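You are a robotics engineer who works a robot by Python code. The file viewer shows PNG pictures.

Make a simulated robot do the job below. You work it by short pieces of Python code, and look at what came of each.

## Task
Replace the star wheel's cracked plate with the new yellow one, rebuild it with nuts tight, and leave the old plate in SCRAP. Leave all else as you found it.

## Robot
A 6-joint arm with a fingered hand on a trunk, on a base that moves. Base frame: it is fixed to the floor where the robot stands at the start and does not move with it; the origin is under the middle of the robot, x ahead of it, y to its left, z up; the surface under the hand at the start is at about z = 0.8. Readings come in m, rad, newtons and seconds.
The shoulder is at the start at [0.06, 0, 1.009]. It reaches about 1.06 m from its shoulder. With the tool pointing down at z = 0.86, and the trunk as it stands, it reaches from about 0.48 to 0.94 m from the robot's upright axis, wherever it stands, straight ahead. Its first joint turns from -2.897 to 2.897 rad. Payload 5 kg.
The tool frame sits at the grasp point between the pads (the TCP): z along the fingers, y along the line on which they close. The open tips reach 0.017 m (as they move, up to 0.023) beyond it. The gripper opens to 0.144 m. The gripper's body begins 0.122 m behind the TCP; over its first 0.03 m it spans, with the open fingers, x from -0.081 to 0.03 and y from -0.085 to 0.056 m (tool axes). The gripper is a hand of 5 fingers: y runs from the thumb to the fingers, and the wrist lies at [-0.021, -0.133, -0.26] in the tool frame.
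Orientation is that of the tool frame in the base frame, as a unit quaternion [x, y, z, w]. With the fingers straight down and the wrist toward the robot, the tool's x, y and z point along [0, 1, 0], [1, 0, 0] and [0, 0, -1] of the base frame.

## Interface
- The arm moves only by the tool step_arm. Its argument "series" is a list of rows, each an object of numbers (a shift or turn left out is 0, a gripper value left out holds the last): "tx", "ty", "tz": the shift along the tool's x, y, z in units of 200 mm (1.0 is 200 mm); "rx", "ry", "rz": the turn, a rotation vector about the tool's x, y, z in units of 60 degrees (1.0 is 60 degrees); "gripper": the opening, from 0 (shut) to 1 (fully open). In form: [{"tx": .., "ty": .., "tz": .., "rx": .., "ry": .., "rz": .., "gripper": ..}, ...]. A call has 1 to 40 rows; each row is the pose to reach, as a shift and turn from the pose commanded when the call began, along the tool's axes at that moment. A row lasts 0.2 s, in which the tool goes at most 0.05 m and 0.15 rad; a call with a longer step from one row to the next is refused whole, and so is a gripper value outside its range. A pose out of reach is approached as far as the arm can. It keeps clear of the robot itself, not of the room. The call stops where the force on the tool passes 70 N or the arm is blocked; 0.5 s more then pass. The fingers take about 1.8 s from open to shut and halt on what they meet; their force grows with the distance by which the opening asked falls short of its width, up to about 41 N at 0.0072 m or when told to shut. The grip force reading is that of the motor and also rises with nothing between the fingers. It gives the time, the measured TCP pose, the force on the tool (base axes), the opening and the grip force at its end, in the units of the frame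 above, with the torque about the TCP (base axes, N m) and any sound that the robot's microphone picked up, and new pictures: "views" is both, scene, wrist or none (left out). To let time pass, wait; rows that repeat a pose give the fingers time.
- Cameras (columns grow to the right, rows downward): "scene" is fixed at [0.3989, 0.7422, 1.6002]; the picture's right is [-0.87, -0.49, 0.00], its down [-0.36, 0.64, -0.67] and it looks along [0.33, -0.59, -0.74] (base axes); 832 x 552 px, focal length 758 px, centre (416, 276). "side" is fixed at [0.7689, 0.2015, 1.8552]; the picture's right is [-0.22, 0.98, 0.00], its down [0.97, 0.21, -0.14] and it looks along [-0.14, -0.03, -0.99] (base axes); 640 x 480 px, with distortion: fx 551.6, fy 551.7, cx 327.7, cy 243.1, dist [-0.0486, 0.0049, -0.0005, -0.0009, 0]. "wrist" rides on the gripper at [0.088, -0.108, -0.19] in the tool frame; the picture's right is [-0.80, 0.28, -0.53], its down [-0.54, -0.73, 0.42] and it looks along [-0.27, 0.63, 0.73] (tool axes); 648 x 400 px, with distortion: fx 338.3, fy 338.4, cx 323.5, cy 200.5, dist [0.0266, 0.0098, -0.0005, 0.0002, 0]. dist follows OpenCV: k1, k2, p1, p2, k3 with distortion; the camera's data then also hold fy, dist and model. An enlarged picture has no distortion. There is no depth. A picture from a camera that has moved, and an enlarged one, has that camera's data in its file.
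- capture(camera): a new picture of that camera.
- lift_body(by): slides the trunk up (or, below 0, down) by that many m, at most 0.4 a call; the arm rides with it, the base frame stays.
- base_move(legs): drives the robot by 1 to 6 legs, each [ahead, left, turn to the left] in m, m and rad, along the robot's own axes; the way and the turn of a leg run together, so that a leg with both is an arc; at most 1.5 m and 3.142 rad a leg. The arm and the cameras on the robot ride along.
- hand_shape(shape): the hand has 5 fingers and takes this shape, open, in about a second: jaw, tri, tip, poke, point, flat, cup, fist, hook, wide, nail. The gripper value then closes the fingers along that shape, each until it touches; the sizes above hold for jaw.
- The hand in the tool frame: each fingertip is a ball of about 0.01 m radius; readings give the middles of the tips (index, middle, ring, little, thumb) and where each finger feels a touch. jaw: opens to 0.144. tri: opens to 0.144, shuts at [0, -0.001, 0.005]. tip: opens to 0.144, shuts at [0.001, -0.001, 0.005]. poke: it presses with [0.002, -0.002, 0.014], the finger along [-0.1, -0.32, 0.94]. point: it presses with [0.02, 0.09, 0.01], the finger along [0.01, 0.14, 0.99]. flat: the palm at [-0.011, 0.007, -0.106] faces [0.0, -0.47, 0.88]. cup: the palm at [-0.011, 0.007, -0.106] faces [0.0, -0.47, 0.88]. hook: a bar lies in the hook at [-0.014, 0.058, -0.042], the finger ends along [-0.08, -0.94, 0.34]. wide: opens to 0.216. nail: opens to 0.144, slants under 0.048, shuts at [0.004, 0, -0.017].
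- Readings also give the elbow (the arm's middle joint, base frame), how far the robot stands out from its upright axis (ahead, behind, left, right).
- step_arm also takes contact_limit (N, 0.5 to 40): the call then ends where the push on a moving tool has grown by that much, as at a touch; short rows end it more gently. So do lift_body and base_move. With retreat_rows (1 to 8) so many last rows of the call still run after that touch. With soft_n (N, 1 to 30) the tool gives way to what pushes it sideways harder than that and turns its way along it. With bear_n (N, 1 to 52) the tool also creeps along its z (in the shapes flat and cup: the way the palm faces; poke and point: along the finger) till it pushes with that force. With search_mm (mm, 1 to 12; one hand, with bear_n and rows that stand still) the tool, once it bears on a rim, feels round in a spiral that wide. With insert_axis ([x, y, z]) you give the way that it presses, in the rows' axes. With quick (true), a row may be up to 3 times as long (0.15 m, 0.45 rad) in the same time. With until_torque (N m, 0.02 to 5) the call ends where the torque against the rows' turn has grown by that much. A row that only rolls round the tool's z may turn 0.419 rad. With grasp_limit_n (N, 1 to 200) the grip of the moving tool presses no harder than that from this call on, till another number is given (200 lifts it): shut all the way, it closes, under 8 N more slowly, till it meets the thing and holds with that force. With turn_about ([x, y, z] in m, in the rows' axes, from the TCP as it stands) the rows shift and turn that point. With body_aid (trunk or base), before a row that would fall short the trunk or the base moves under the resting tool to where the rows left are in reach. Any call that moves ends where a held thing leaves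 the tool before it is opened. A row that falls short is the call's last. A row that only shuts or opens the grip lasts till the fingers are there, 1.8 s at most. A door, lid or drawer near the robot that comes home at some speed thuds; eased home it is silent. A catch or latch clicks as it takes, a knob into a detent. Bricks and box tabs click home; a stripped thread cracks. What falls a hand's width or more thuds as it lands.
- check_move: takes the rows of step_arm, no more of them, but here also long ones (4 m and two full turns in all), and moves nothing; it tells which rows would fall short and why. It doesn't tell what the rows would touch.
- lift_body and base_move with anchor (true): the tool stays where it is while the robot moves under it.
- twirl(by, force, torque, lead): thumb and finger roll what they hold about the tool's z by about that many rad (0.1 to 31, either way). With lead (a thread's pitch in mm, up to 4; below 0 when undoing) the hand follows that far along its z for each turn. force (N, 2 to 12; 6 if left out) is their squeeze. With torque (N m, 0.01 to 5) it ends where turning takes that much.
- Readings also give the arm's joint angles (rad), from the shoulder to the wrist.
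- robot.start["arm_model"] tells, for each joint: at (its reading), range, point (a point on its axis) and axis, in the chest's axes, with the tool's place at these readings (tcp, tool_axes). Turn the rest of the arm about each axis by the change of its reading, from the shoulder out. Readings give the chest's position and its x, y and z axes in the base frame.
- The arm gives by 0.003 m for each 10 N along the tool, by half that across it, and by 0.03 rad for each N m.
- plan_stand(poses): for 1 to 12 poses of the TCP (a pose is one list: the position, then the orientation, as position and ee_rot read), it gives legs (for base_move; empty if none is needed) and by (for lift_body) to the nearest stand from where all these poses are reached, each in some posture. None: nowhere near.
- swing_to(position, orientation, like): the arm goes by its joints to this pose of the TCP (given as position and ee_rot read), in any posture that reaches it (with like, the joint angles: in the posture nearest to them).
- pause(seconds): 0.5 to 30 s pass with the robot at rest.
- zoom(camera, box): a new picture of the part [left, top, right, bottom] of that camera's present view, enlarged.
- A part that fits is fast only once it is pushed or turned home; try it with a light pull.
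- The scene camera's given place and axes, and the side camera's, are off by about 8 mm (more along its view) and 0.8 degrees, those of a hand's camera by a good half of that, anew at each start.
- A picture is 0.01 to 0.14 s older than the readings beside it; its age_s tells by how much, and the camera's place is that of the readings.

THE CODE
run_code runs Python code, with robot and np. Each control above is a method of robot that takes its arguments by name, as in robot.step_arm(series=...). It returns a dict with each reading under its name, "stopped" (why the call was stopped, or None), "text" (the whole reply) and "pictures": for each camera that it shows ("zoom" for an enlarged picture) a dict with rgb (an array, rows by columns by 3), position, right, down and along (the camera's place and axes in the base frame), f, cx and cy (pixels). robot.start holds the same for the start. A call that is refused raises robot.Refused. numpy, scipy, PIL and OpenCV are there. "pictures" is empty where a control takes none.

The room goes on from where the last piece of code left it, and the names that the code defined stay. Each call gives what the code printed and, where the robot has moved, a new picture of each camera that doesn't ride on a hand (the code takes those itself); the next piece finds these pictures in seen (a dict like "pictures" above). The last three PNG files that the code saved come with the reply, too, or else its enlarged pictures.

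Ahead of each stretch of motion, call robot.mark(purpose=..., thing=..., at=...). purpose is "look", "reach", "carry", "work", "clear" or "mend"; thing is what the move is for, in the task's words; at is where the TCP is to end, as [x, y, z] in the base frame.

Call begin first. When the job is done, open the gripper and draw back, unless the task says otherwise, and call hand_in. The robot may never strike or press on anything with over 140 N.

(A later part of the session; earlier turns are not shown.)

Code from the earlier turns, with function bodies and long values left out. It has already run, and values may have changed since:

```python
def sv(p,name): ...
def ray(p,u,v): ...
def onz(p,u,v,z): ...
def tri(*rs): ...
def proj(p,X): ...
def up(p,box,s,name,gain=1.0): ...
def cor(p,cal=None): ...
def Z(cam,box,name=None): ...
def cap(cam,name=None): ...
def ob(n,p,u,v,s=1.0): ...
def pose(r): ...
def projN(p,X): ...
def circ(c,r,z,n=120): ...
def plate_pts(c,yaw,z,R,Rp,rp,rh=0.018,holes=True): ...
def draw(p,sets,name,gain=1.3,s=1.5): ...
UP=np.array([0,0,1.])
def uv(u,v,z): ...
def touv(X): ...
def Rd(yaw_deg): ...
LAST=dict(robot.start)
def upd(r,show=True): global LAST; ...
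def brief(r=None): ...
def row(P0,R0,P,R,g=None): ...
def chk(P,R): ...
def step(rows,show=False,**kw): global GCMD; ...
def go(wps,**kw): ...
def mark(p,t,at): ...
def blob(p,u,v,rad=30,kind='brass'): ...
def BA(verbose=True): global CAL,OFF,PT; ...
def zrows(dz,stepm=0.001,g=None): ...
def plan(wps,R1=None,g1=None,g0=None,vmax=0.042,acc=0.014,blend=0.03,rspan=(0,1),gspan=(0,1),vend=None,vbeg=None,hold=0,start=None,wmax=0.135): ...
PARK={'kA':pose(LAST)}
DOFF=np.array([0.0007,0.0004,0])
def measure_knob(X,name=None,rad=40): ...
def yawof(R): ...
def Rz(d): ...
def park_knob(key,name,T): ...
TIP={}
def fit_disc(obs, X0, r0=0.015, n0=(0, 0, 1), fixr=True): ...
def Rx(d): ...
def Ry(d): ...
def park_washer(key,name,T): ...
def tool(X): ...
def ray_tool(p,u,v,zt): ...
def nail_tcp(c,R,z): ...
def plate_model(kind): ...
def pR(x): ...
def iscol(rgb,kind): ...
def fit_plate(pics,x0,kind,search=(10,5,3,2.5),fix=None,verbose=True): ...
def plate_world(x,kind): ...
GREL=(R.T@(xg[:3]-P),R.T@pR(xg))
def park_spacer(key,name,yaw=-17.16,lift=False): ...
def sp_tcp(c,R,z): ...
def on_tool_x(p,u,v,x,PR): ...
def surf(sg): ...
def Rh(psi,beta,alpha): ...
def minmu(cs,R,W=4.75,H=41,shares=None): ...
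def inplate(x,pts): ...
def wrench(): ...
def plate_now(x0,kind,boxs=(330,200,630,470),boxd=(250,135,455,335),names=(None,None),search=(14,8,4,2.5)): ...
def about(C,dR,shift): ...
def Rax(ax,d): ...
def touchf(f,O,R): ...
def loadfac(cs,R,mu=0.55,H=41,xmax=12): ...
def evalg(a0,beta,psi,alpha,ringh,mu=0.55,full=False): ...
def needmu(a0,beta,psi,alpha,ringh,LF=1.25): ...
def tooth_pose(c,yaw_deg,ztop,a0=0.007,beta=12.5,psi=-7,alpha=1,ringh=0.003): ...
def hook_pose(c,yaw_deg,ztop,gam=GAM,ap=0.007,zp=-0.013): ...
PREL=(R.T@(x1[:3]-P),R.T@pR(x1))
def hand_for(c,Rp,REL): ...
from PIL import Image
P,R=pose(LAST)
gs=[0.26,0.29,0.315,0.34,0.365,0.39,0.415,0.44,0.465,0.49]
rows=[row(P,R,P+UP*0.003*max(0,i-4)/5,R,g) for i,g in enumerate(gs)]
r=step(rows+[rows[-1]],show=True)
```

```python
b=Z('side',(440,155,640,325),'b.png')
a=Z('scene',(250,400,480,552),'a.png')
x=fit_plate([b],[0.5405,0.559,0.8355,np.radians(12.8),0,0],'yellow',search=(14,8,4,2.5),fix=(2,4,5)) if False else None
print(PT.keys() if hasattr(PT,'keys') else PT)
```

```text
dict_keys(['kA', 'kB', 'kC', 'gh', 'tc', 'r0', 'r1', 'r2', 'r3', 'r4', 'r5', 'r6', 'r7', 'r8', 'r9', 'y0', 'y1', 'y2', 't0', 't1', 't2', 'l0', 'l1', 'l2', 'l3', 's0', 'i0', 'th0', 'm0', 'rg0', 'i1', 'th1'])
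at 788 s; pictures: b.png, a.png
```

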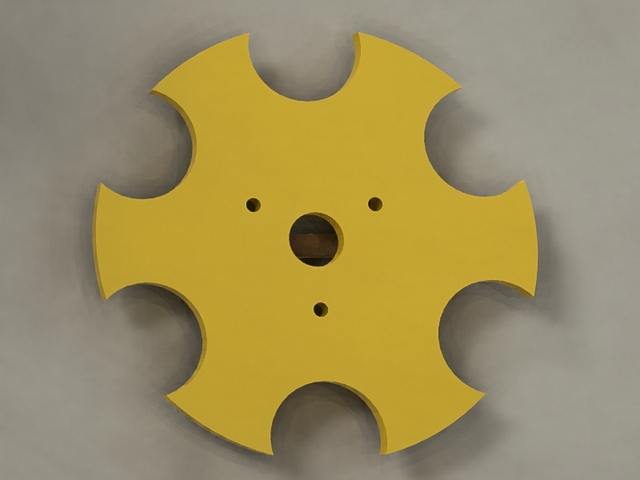

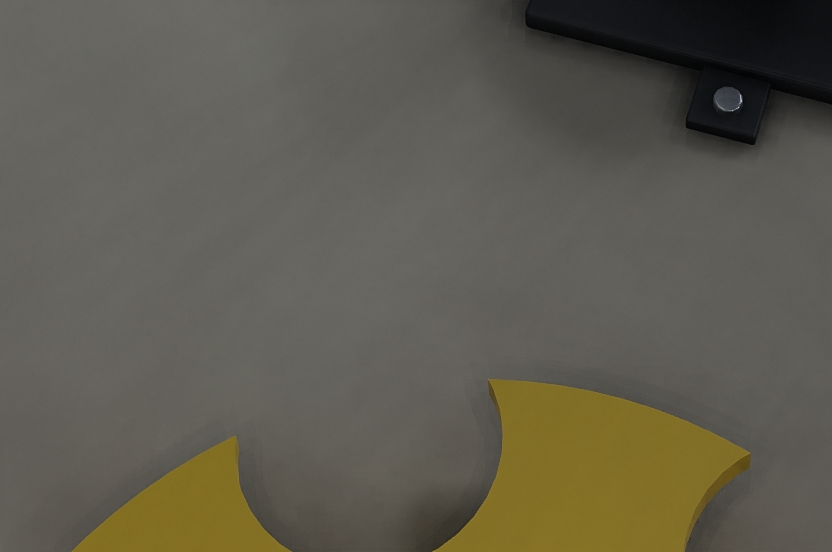

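```python
YX=fit_plate([a,b],[0.5405,0.559,0.8355,np.radians(12.8),0,0],'yellow',search=(14,8,4,2.5),fix=(4,5))
YX2=fit_plate([b],[0.5405,0.559,0.8365,np.radians(12.8),0,0],'yellow',search=(14,8,4,2.5),fix=(2,4,5))
draw(b,[plate_world(YX,'yellow')],'b.png',1.0);draw(a,[plate_world(YX,'yellow')],'a.png')
print(touv(YX[:3]))
print(GREL, PARK['green'])
for yaw in (46,):
    RY=Rd(yaw)
    for c,z in (((0.5405,0.559),0.832),((0.5405,0.559),0.92),((0.6205,0.2085),1.02),((0.6205,0.2085),0.88)):
        P=np.r_[c,z]+RY@np.array([0.001,0.0805,0]);print(P.round(4),chk(P,RY))
```

```text
plate [0.5402 0.5576 0.8357] yaw 12.67 tilt x,y -0.00 -0.00 n [47, 374] med mm 0.52
plate [0.5403 0.5572 0.8365] yaw 12.71 tilt x,y -0.00 -0.00 n [373] med mm 0.58
[0.6506 0.4237 0.8357]
(array([-0.00283622, -0.08134454, -0.00334387]), array([[ 0.50459399,  0.86332714,  0.00715192],
       [ 0.86333677, -0.50462137,  0.00262601],
       [ 0.00587612,  0.00484944, -0.99997098]])) (array([ 0.7706, -0.1627,  0.8333]), array([[ 2.91124996e-01,  9.56676702e-01,  3.99063313e-03],
       [ 9.56684711e-01, -2.91118989e-01, -2.02435027e-03],
       [-7.74899659e-04,  4.40711666e-03, -9.99989988e-01]]))
[0.5957 0.6176 0.832 ] every row is in reach
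fingertips at the last pose, as now bent (base frame): [[0.629, 0.65, 0.819], [0.603, 0.606, 0.891], [0.615, 0.587, 0.902], [0.626, 0.573, 0.912], [0.561, 0.581, 0.82]]
[0.5957 0.6176 0.92  ] every row is in reach
fingertips at the last pose, as now bent (base frame): [[0.629, 0.65, 0.907], [0.603, 0.606, 0.979], [0.615, 0.587, 0.99], [0.626, 0.574, 1.0], [0.561, 0.581, 0.908]]
[0.6757 0.2671 1.02  ] every row is in reach
fingertips at the last pose, as now bent (base frame): [[0.707, 0.3, 1.008], [0.682, 0.255, 1.08], [0.694, 0.236, 1.091], [0.705, 0.223, 1.101], [0.64, 0.23, 1.009]]
[0.6757 0.2671 0.88  ] every row is in reach
fingertips at the last pose, as now bent (base frame): [[0.708, 0.3, 0.868], [0.682, 0.255, 0.94], [0.694, 0.236, 0.951], [0.705, 0.223, 0.961], [0.64, 0.23, 0.869]]
at 788 s; pictures: scene, side, b.png, a.png
```

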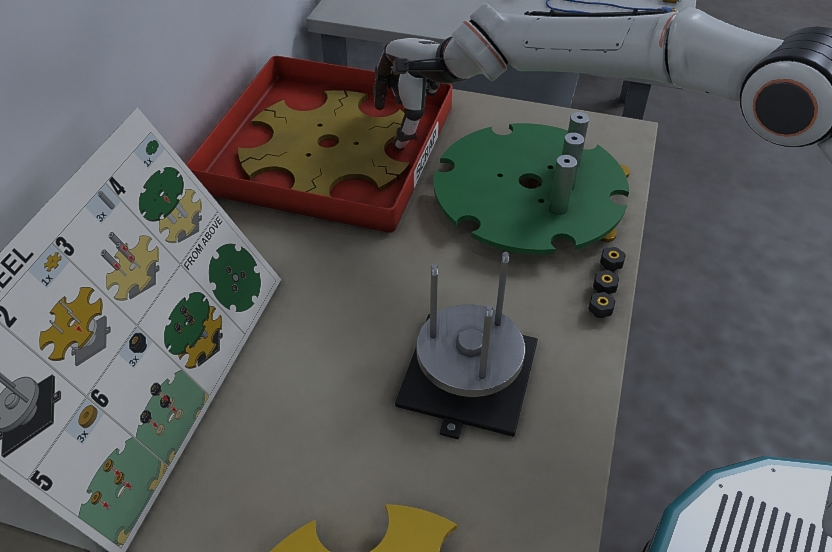

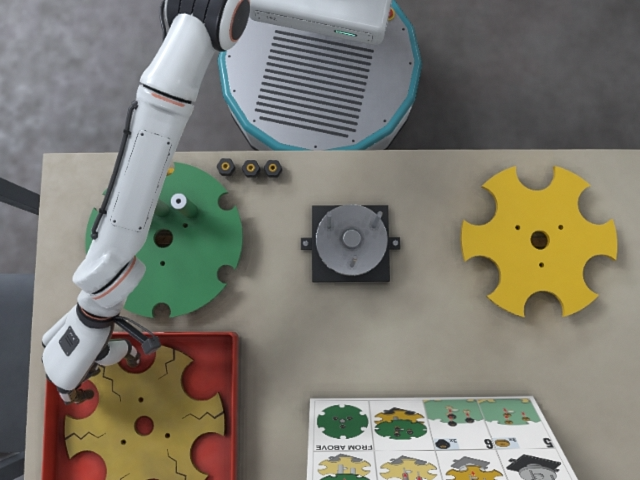

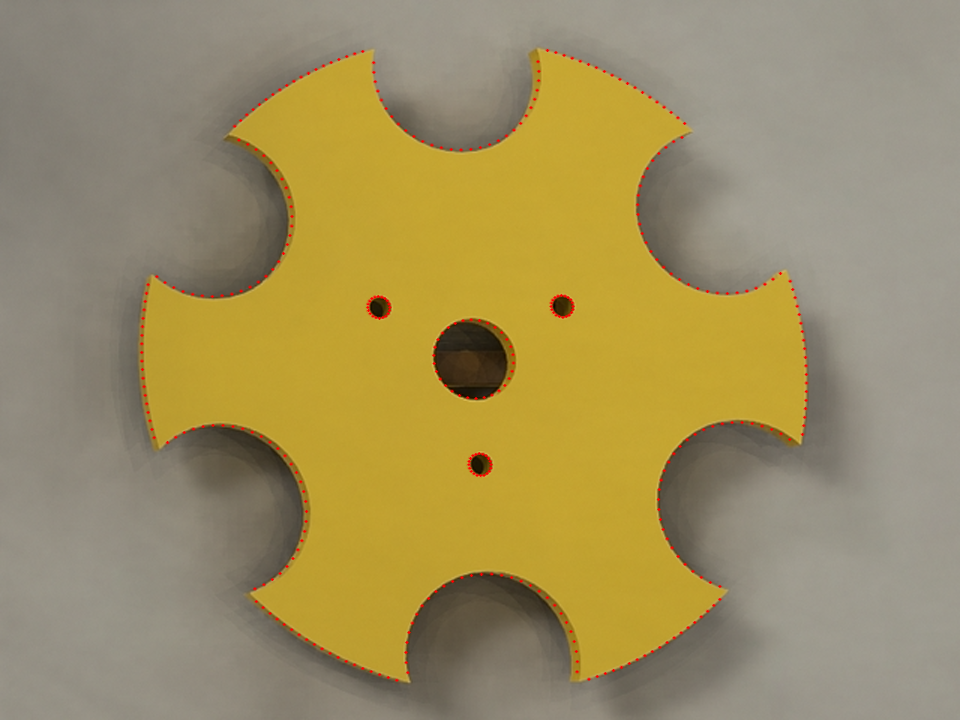

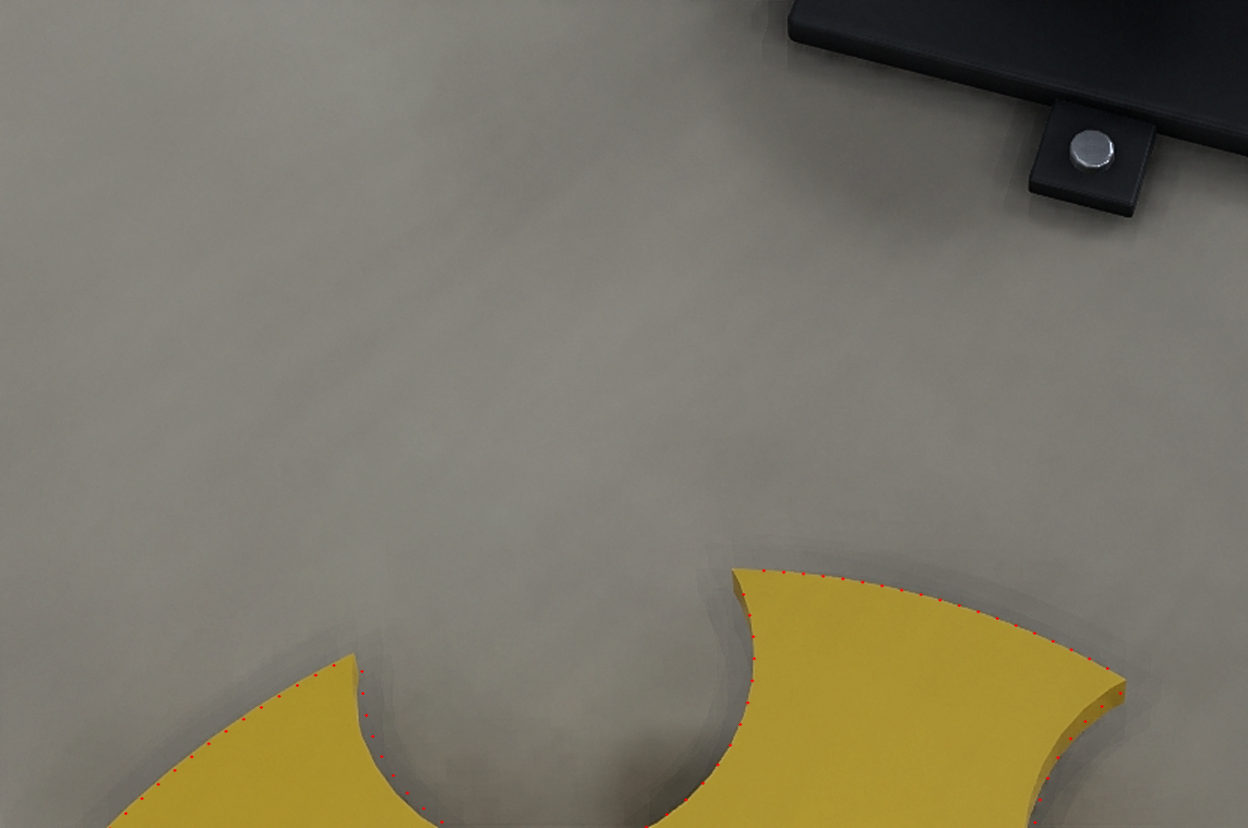

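```python
RY=Rd(46)
YC=np.array([0.5403,0.5588,0.8355])
PY=np.r_[YC[:2]+DOFF[:2],0.832]+RY@np.array([0.001,0.0805,0])
P,R=pose(LAST)
mark('reach','new yellow plate',PY)
wps=[uv(0.897,-0.383,0.905),uv(0.79,-0.16,1.02),uv(0.745,0.2,1.045),np.r_[PY[:2],0.96],np.r_[PY[:2],0.872]]
rows=plan(wps,R1=RY,g1=1.0,vmax=0.047,blend=[0.035,0.12,0.12,0.05],rspan=(0.06,0.85),gspan=(0.3,0.8))
print(len(rows)); print(robot.check_move(series=rows)['text'])
```

```text
26
every row is in reach
fingertips at the last pose, as now bent (base frame): [[0.629, 0.651, 0.859], [0.603, 0.606, 0.931], [0.616, 0.587, 0.942], [0.626, 0.574, 0.952], [0.562, 0.581, 0.86]]
at 788 s; pictures: scene, side
```

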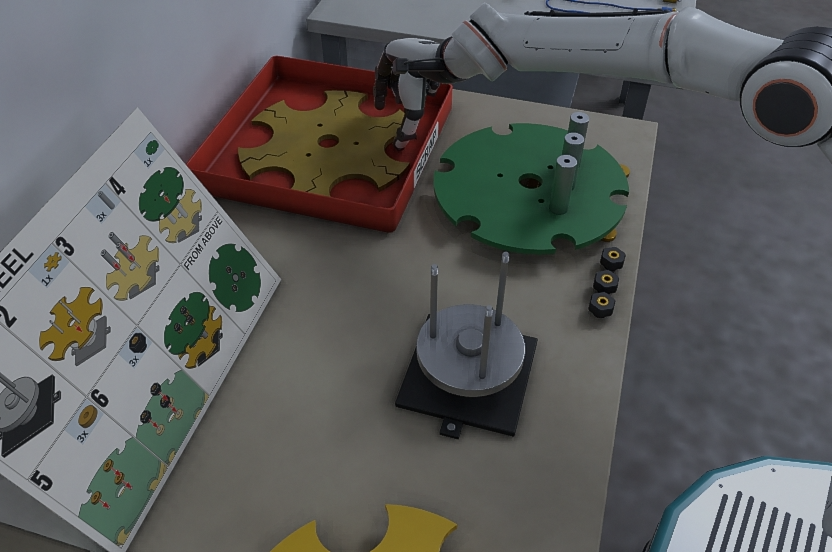

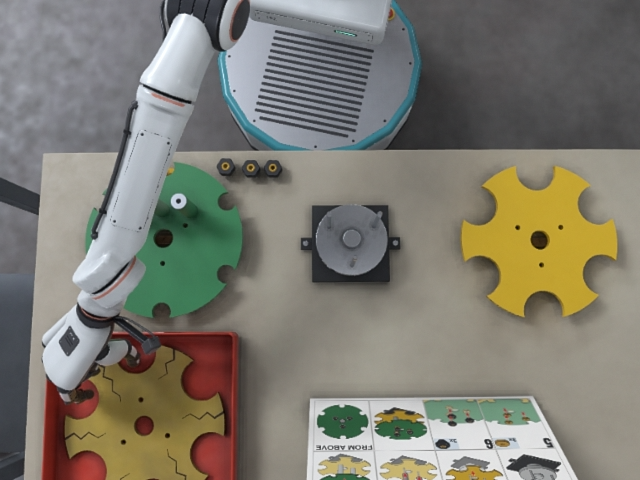

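```python
mark('reach','new yellow plate',PY)
r=step(rows)
if r['stopped'] is None:
    r=upd(robot.hand_shape(shape='jaw'));GCMD=1.0
w=cap('wrist','w.png')
draw(w,[plate_world(np.r_[YC[:2],0.8368,np.radians(12.8),0,0],'yellow')],'w.png',1.0,2)
b=Z('side',(440,155,640,325),'b.png')
```

```text
t 794.5 P [0.5987 0.6192 0.8655] yaw 45.8 zax [ 0.    -0.004 -1.   ] F [-0.1, 0.3, -0.2] T [0.01, 0.0, -0.01] op 0.1376 gf 0.1 stop None
clock: 795.9
position: [0.5988, 0.6193, 0.865]
ee_rot: [0.376, 0.926, -0.002, 0.0]
ft_force: [0.6, -0.1, 0.2]
wrist_torque: [0.03, 0.0, 0.01]
opening: 0.1327
grip_force: 0.0
shape: jaw
fingertips: [[0.0075, 0.081, 0.0046], [-0.0172, 0.0704, 0.0055], [-0.0398, 0.0773, 0.0019], [-0.0619, 0.0674, -0.0218], [0.0, -0.0832, 0.0017]]
joint angles: [-0.834, 0.812, 0.0, 1.093, -0.216, 0.689, -0.119]
elbow: [0.2535, 0.2108, 1.2265]
trunk travel left (down, up): [-0.418, 0.172]
robot x, y, heading: [-0.0038, 0.0039, 0.002]
stands out: [0.704, 0.319, 0.698, 0.319]
chest position: [0.0006, 0.0028, 1.0081]
chest axes: [[1.0, 0.0, -0.0011], [0.0, 1.0, -0.0021], [0.0011, 0.0021, 1.0]]
at 798 s; pictures: scene, side, w.png, b.png
```

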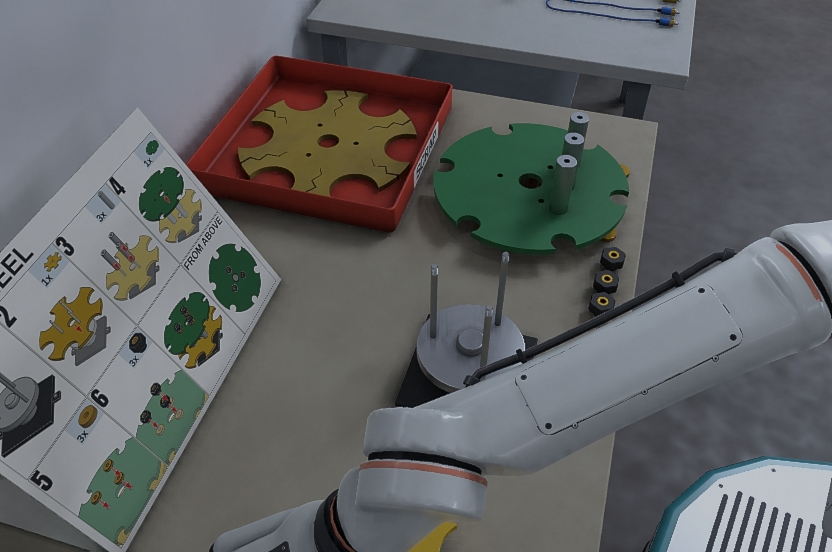

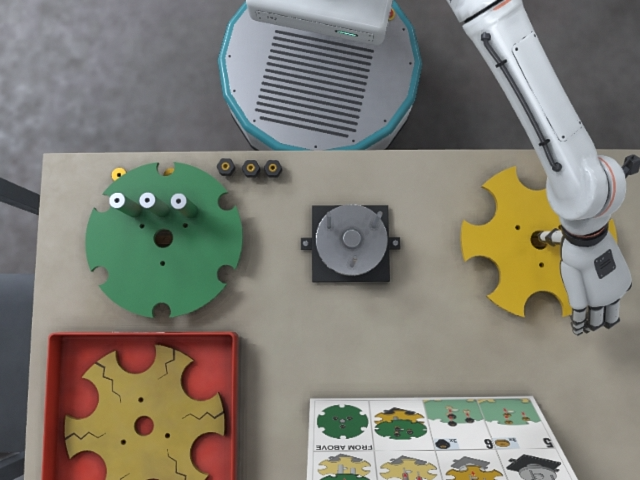

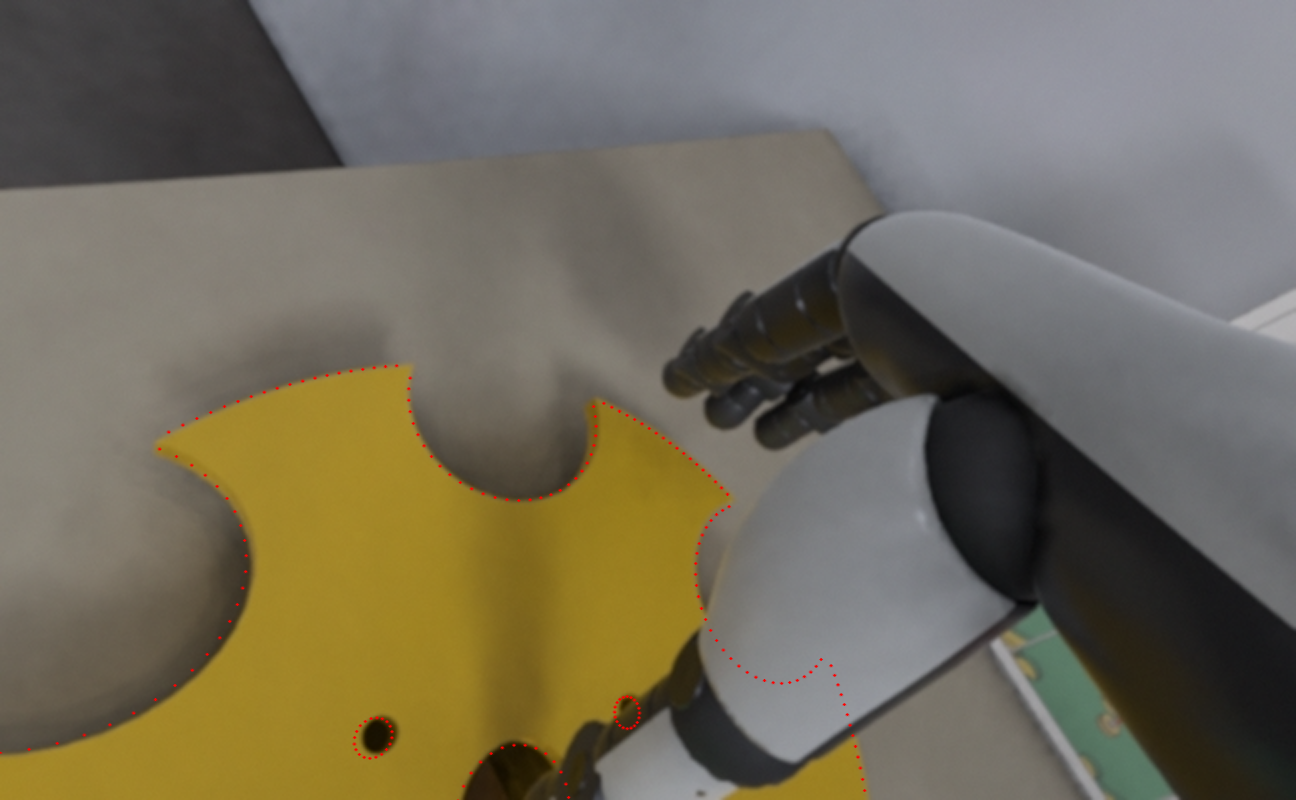

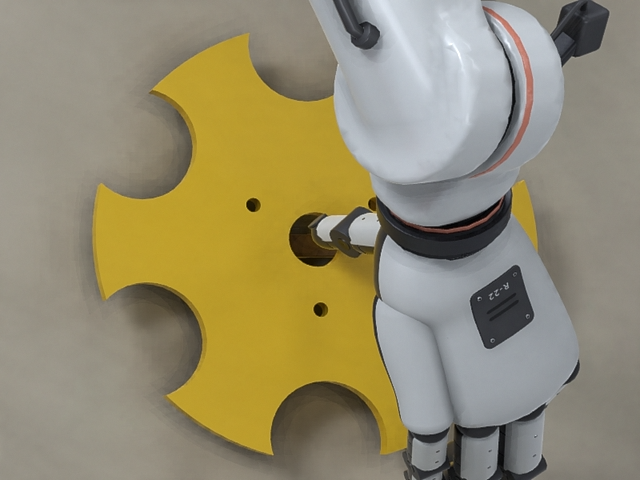

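```python
w=cap('wrist')
xw=fit_plate([w],np.r_[YC[:2],0.8368,np.radians(12.8),0,0],'yellow',search=(6,4,2.5),fix=(2,4,5))
print(tool(xw[:3]))
PY=np.r_[YC[:2]+DOFF[:2],0.832]+RY@np.array([0.001,0.081,0]);print(PY)
mark('reach','new yellow plate',PY)
r=go([np.r_[PY[:2],0.856],PY],R1=RY,g1=1.0,vmax=0.008,acc=0.004,blend=0.004,contact_limit=4)
print(r['text'])
w=cap('wrist');draw(w,[plate_world(np.r_[YC[:2],0.8368,np.radians(12.8),0,0],'yellow')],'w.png',1.0,2)
b=Z('side',(480,200,640,345),'b.png')
```

```text
plate [0.5419 0.5588 0.8368] yaw 13.38 tilt x,y 0.00 0.00 n [145] med mm 0.32
[-0.0013 -0.083   0.0285]
[0.59654799 0.61816118 0.832     ]
t 802.7 P [0.5957 0.618  0.8316] yaw 46.2 zax [ 0.008 -0.001 -1.   ] F [0.4, -0.9, 0.1] T [0.01, -0.03, -0.05] op 0.1377 gf 0.0 stop None
clock: 802.7
position: [0.5957, 0.618, 0.8316]
ee_rot: [0.373, 0.928, 0.001, 0.004]
ft_force: [0.4, -0.9, 0.1]
wrist_torque: [0.01, -0.03, -0.05]
opening: 0.1377
grip_force: 0.0
shape: jaw
fingertips: [[0.0084, 0.082, 0.0042], [-0.0159, 0.0818, 0.0063], [-0.0383, 0.083, -0.0001], [-0.0606, 0.0802, -0.0258], [-0.0004, -0.0829, 0.003]]
touch: [[0.0081, 0.0692, -0.0031], -, -, -, -]
joint angles: [-0.836, 0.829, 0.0, 1.147, -0.195, 0.597, -0.096]
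elbow: [0.2519, 0.2153, 1.2157]
joints allow a turn about the tool's z of: [1.047, -0.873]
trunk travel left (down, up): [-0.418, 0.172]
robot x, y, heading: [-0.0038, 0.0039, 0.002]
stands out: [0.709, 0.319, 0.698, 0.319]
chest position: [0.0005, 0.0027, 1.0081]
chest axes: [[1.0, 0.0, -0.0011], [0.0, 1.0, -0.0021], [0.0011, 0.0021, 1.0]]
at 805 s; pictures: scene, side, w.png, b.png
```

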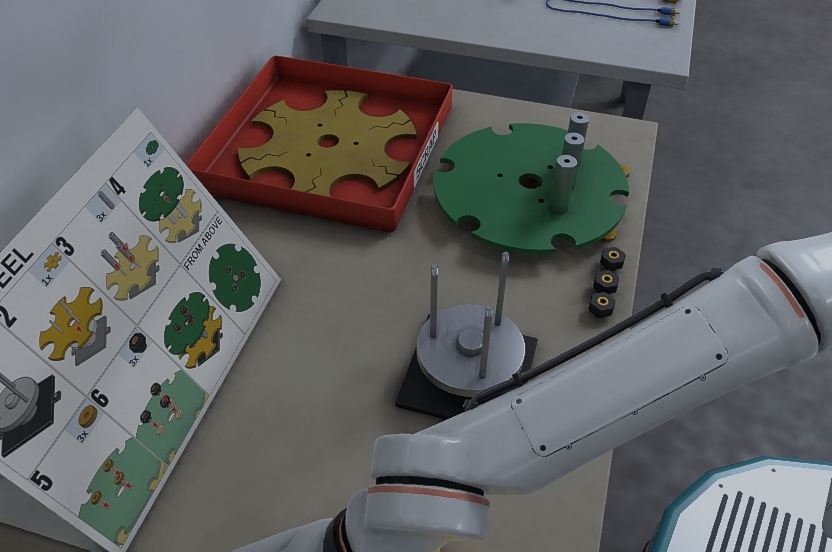

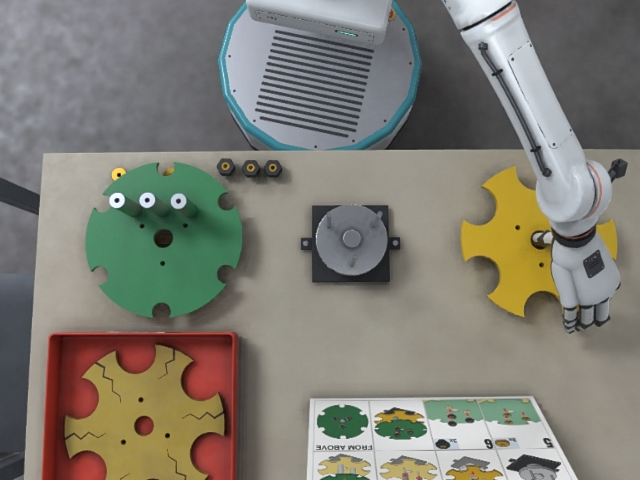

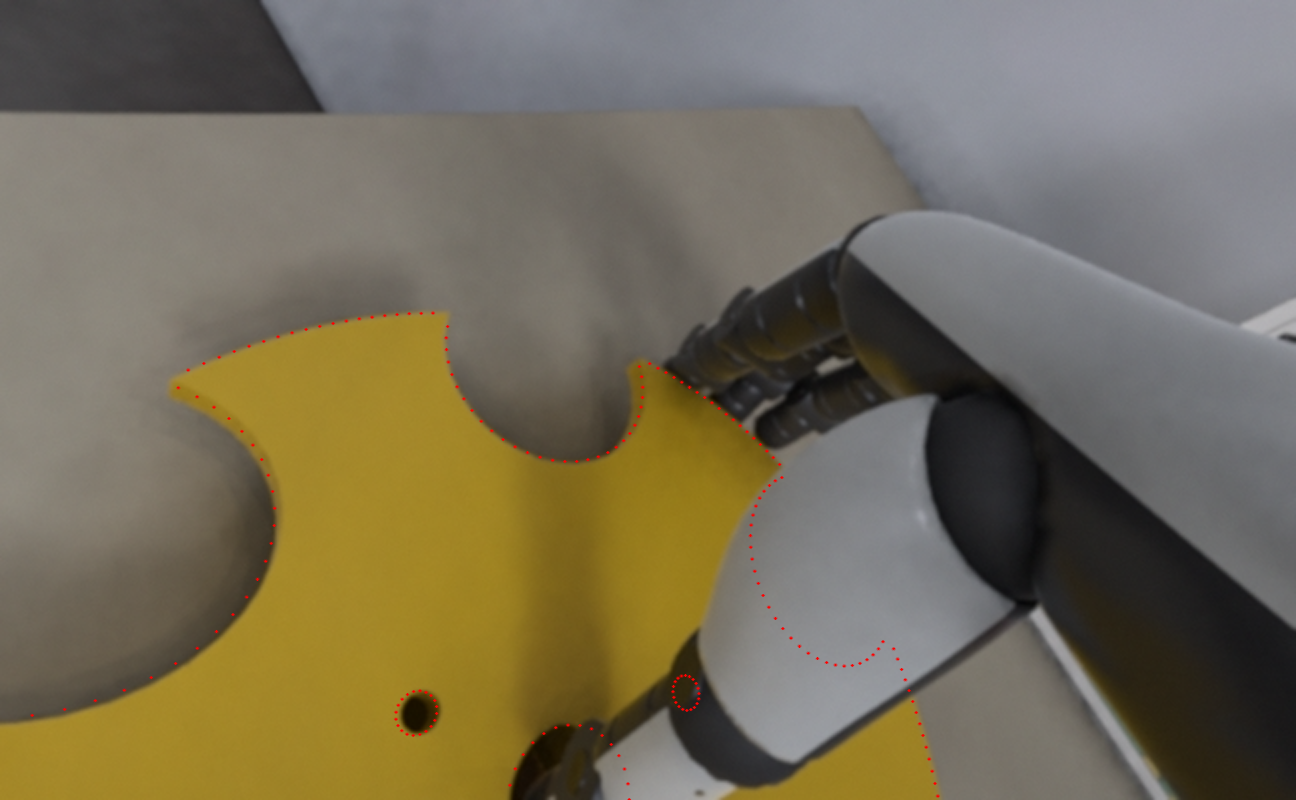

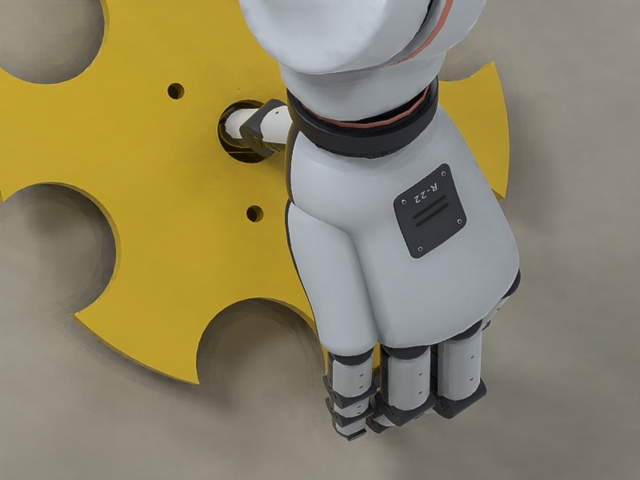

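```python
mark('reach','new yellow plate',PY)
r=step([{'gripper':0.0}]*3,grasp_limit_n=200,show=True)
P,R=pose(LAST)
mark('carry','new yellow plate',P+UP*0.03)
r=go([P+UP*0.03],vmax=0.01,acc=0.004,hold=2);print(r['text'])
w=cap('wrist','w.png');b=Z('side',(440,155,640,335),'b.png');a=Z('scene',(250,400,480,552),'a.png')
```

```text
clock: 807.0
position: [0.595, 0.616, 0.8319]
ee_rot: [0.372, 0.928, -0.001, 0.002]
ft_force: [0.1, -1.1, 0.9]
mean force: [-0.1, -0.43, 0.12]
wrist_torque: [-0.09, 0.07, 0.1]
opening: 0.1263
grip_force: 41.8
shape: jaw
fingertips: [[0.0084, 0.0754, 0.0063], [-0.0159, 0.0749, 0.0046], [-0.0394, 0.0708, -0.0004], [-0.0608, 0.0706, -0.0217], [0.0001, -0.0693, 0.0057]]
touch: [[0.0085, 0.0683, -0.0037], [-0.0141, 0.0682, 0.0049], [-0.037, 0.0626, 0.0007], -, [0.0007, -0.0613, -0.0003]]
joint angles: [-0.834, 0.831, 0.0, 1.141, -0.192, 0.604, -0.105]
elbow: [0.2542, 0.2134, 1.2199]
joints allow a turn about the tool's z of: [1.047, -0.873]
trunk travel left (down, up): [-0.418, 0.172]
robot x, y, heading: [-0.0038, 0.0039, 0.002]
stands out: [0.703, 0.319, 0.693, 0.319]
chest position: [0.0005, 0.0027, 1.0081]
chest axes: [[1.0, -0.0001, -0.0011], [0.0001, 1.0, -0.0021], [0.0011, 0.0021, 1.0]]
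t 808.7 P [0.5964 0.6167 0.8622] yaw 46.2 zax [ 0.005  0.007 -1.   ] F [0.5, 0.3, -4.3] T [0.26, -0.27, 0.02] op 0.1261 gf 41.2 stop None
clock: 808.7
position: [0.5964, 0.6167, 0.8622]
ee_rot: [0.373, 0.928, 0.004, 0.001]
ft_force: [0.5, 0.3, -4.3]
mean force: [0.14, 0.08, -4.54]
wrist_torque: [0.26, -0.27, 0.02]
opening: 0.1261
grip_force: 41.2
shape: jaw
fingertips: [[0.0084, 0.0754, 0.0063], [-0.0159, 0.0749, 0.0046], [-0.0395, 0.0701, 0.0014], [-0.0608, 0.0706, -0.0217], [0.0001, -0.0693, 0.0057]]
touch: [[0.0091, 0.0678, -0.0039], [-0.0147, 0.068, 0.0051], [-0.037, 0.0632, 0.0002], -, [-0.0003, -0.0622, 0.0002]]
joint angles: [-0.834, 0.798, 0.0, 1.126, -0.197, 0.654, -0.12]
elbow: [0.2499, 0.2077, 1.2288]
joints allow a turn about the tool's z of: [1.047, -0.873]
trunk travel left (down, up): [-0.418, 0.172]
robot x, y, heading: [-0.0038, 0.0039, 0.002]
stands out: [0.703, 0.319, 0.694, 0.319]
chest position: [0.0007, 0.0029, 1.0081]
chest axes: [[1.0, 0.0, -0.0013], [0.0, 1.0, -0.0023], [0.0013, 0.0023, 1.0]]
at 809 s; pictures: scene, side, w.png, b.png, a.png
```

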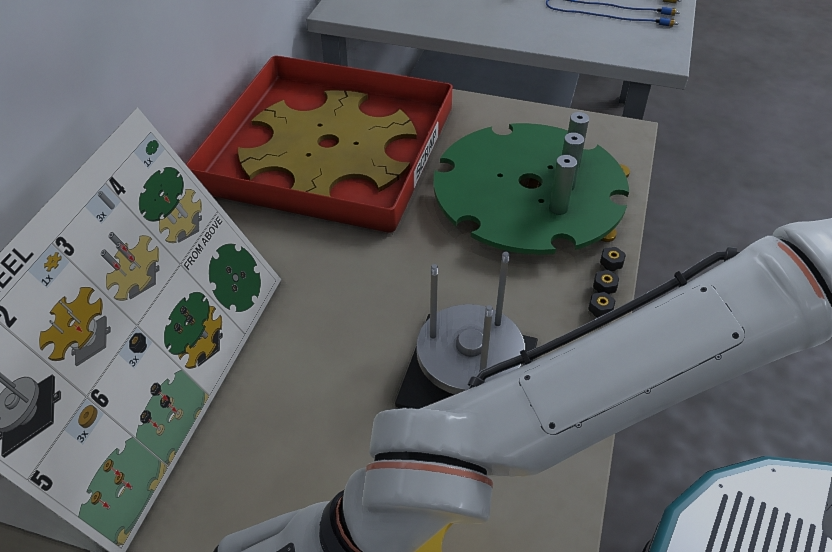

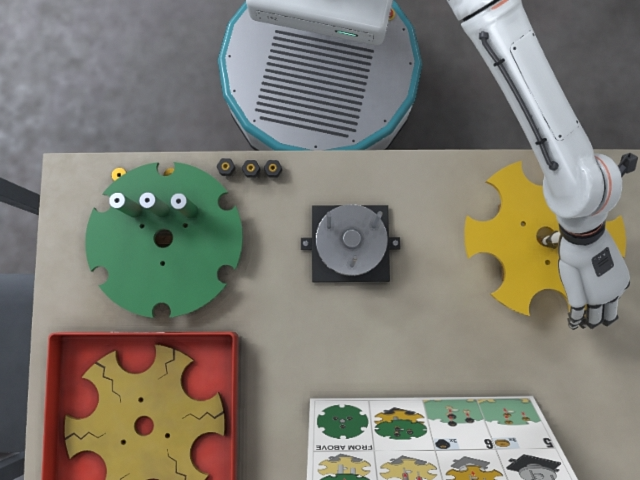

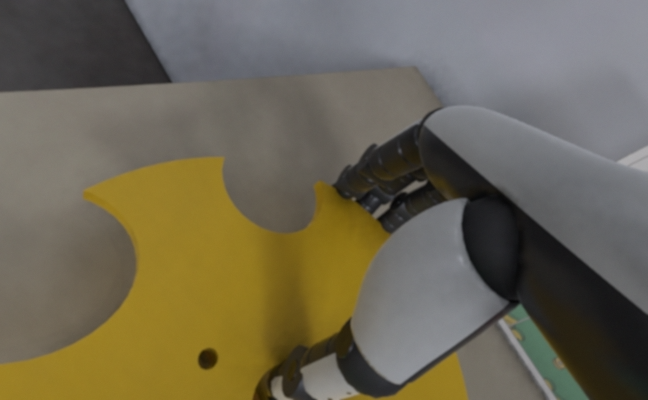

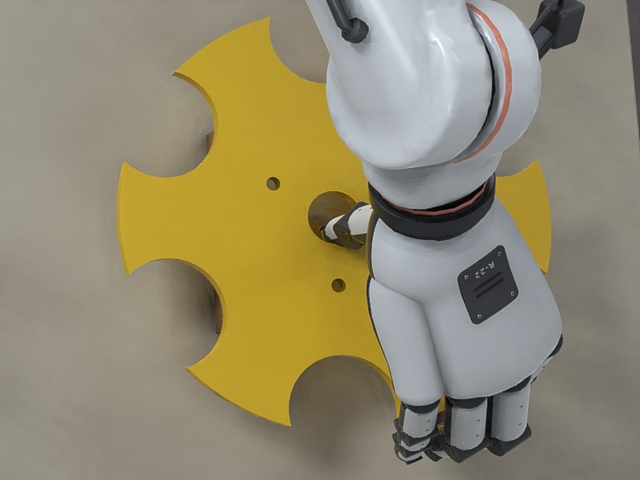

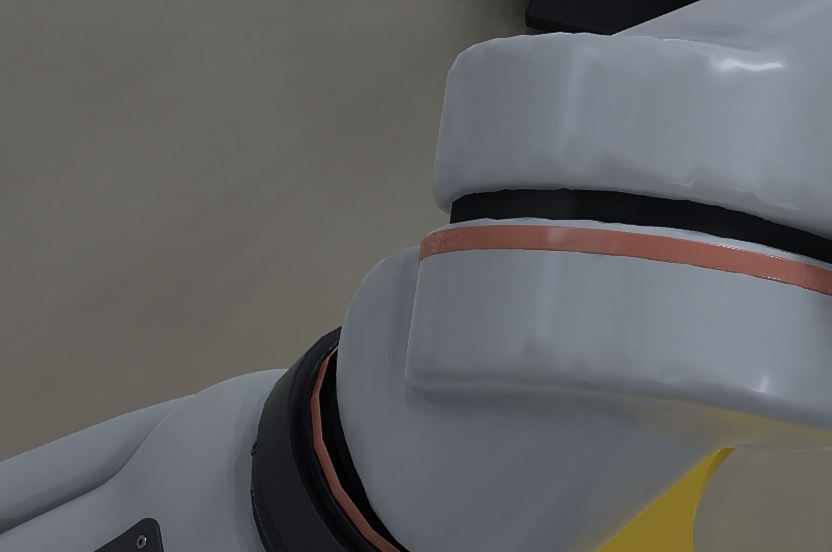

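```python
P,R=pose(LAST)
x0=np.r_[P+R@np.array([-0.001,-0.080,-0.0045]),np.radians(13),0,0]
x=fit_plate([w,b],x0,'yellow',search=(8,5,3,2.5))
print(tool(x[:3]))
x=fit_plate([w,b],x0,'yellow',search=(8,5,3,2.5),fix=(2,))
print(tool(x[:3]))
HUB=np.mean([TIP[k] for k in 'ABC'],0);print(HUB)
YREL=(np.array([-0.001,-0.080,-0.0035]),None)
PH=np.r_[HUB[:2]+DOFF[:2],1.004]+RY@np.array([0.001,0.080,0])
mark('carry','new yellow plate',np.r_[PH[:2],0.885])
rows=plan([np.r_[P[:2]+[0.005,-0.02],1.025],np.r_[PH[:2],1.03],PH],R1=RY,vmax=0.035,acc=0.008,blend=[0.09,0.022],vend=(0.015,0.006),hold=1)
print(len(rows))
for q in rows:
    X=P+R@np.array([q.get('tx',0),q.get('ty',0),q.get('tz',0)])*0.2
    print(X.round(3),end=' ')
```

```text
plate [0.5377 0.5581 0.8631] yaw 12.25 tilt x,y 3.00 -0.09 n [81, 215] med mm 0.38
[ 0.0018 -0.0829 -0.0016]
plate [0.5382 0.5573 0.866 ] yaw 12.08 tilt x,y 2.70 -0.47 n [76, 215] med mm 0.50
[ 0.0009 -0.0831 -0.0045]
[0.62012474 0.20812847 0.98729828]
21
[0.597 0.616 0.867] [0.597 0.615 0.88 ] [0.598 0.612 0.901] [0.598 0.608 0.929] [0.6   0.602 0.963] [0.604 0.586 0.993] [0.61  0.56  1.015] [0.617 0.528 1.025] [0.625 0.494 1.027] [0.632 0.46  1.027] [0.64  0.426 1.028] [0.648 0.392 1.028] [0.655 0.358 1.029] [0.663 0.324 1.029] [0.669 0.297 1.03 ] [0.673 0.278 1.028] [0.675 0.269 1.02 ] [0.676 0.267 1.014] [0.676 0.267 1.008] [0.676 0.267 1.004] [0.676 0.267 1.004]
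at 809 s; pictures: none, as the robot has not moved
```

```python
r=step(rows)
P,R=pose(LAST)
x0=np.r_[P+R@np.array([0.001,-0.082,-0.003]),np.radians(12.5),0.03,0]
a=Z('scene',(320,150,640,420),'a0.png');b=Z('side',(240,135,465,335),'b0.png');w=cap('wrist')
x=fit_plate([a,b],x0,'yellow',search=(14,8,4,2.5));print(tool(x[:3]))
xw=fit_plate([a,b,w],x,'yellow',search=(6,4,2.5));print(tool(xw[:3]))
draw(a,[plate_world(x,'yellow'),np.array([TIP[k] for k in 'ABC'])],'a.png');draw(b,[plate_world(x,'yellow'),np.array([TIP[k] for k in 'ABC'])],'b.png',1.0);draw(w,[plate_world(x,'yellow'),np.array([TIP[k] for k in 'ABC'])],'w.png',1.0,2)
```

```text
t 813.0 P [0.675  0.268  1.0047] yaw 45.8 zax [ 0.    -0.004 -1.   ] F [-0.7, -0.6, -4.5] T [0.25, -0.25, 0.01] op 0.1252 gf 41.0 stop None
plate [0.6171 0.2085 1.011 ] yaw 12.66 tilt x,y 0.03 0.34 n [280, 171] med mm 0.41
[ 0.0001 -0.083  -0.0061]
plate [0.6172 0.2084 1.0108] yaw 12.70 tilt x,y -0.02 0.34 n [275, 163, 97] med mm 0.42
[-0.0001 -0.0831 -0.0059]
at 813 s; pictures: scene, side, a.png, b.png, w.png
```

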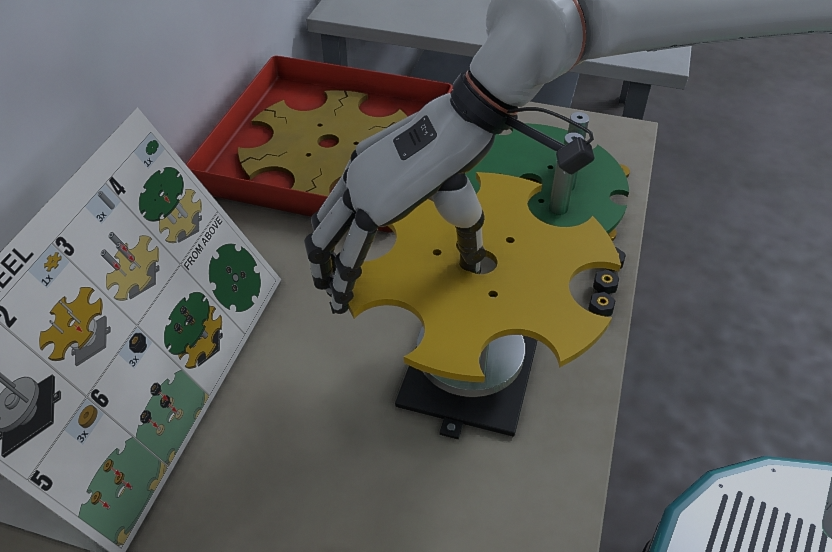

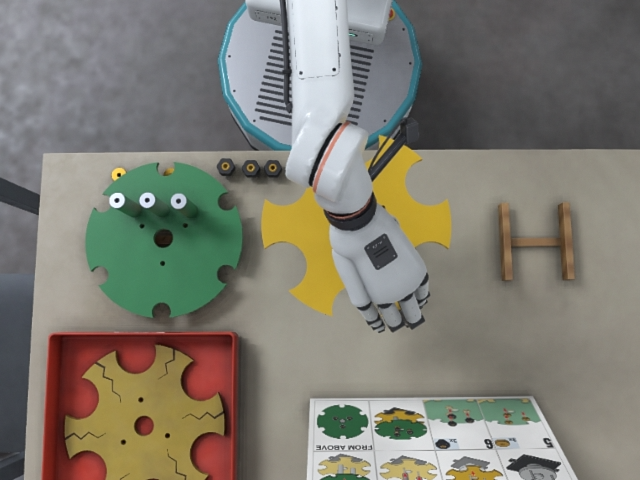

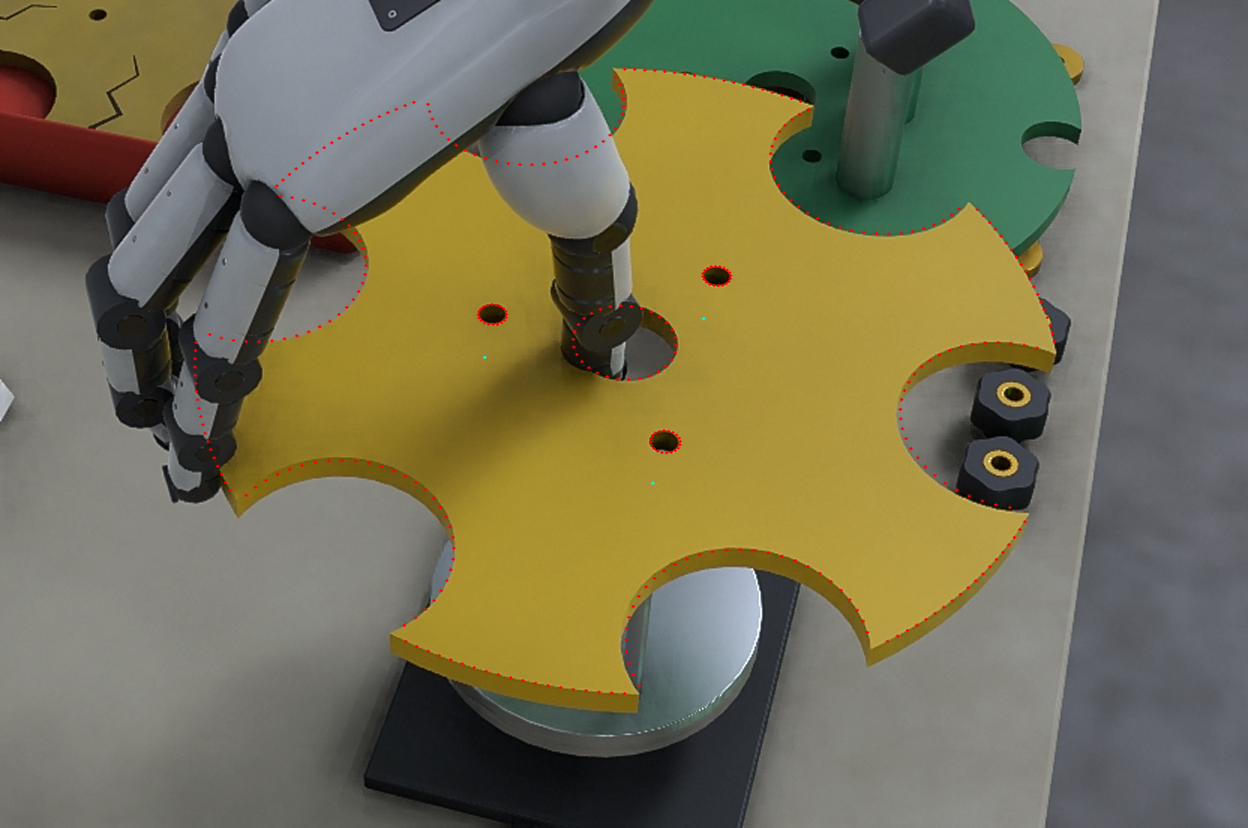

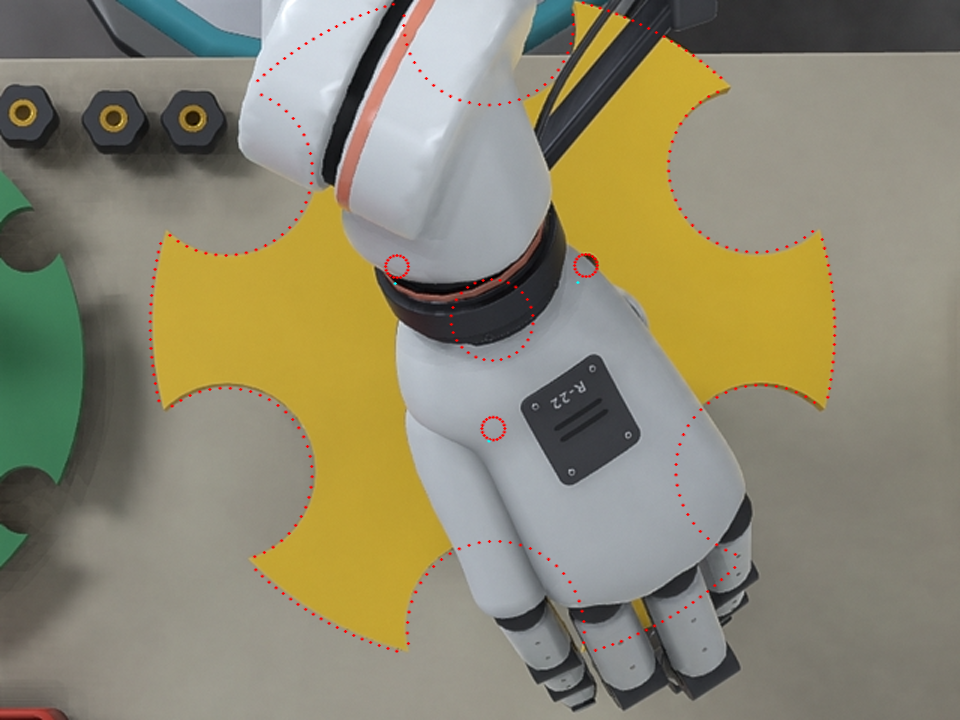

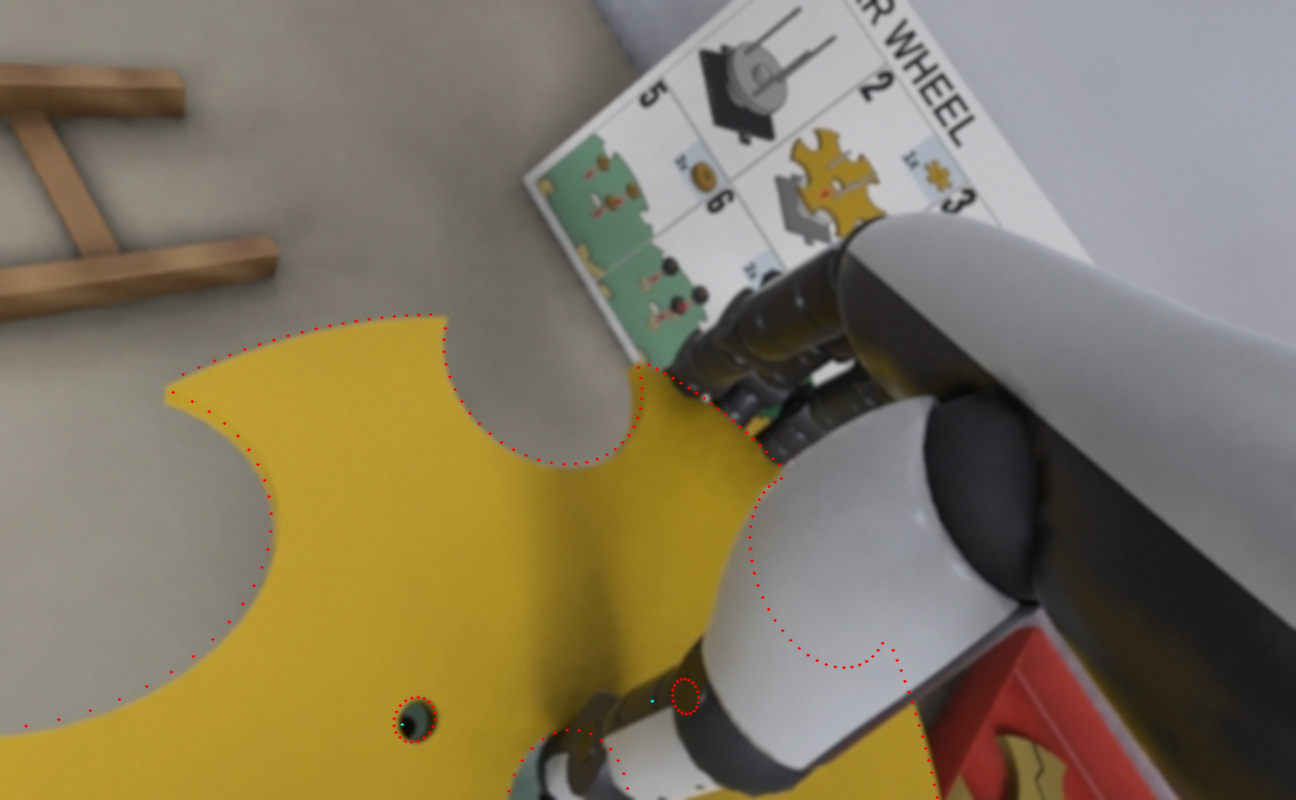

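```python
P,R=pose(LAST)
d=np.r_[HUB[:2]-x[:2],-0.0105];print(d)
mark('carry','new yellow plate',np.r_[(P+d)[:2],0.885])
r=go([P+d],vmax=0.005,acc=0.003,hold=1)
x=plate_now(np.r_[x[:3]+d,x[3:]],'yellow',boxs=(320,150,640,420),boxd=(240,135,465,335),search=(8,4,2.5))
w=Z('wrist',(170,325,250,390));
def circ(c,r,n=40): return np.array([np.r_[c[0]+r*np.cos(t),c[1]+r*np.sin(t),c[2]] for t in np.linspace(0,2*np.pi,n,endpoint=False)])
draw(w,[plate_world(x,'yellow'),circ(TIP['B'],0.003)],'w.png',1.3,1.5)
a=Z('scene',(415,225,535,315));draw(a,[plate_world(x,'yellow'),np.vstack([circ(TIP[k],0.003) for k in 'ABC'])],'a.png')
```

```text
[ 0.00303299 -0.00041412 -0.0105    ]
t 814.1 P [0.6776 0.2671 0.9941] yaw 45.7 zax [ 0.    -0.004 -1.   ] F [0.5, 0.4, -4.4] T [0.27, -0.25, 0.06] op 0.1252 gf 40.4 stop None
plate [0.6196 0.2081 1.    ] yaw 12.64 tilt x,y 0.06 0.28 n [281, 178] med mm 0.41
   uv [0.6503 0.0652 1.    ] rot about U 0.12 V 0.26
at 814 s; pictures: scene, side, w.png, a.png
```

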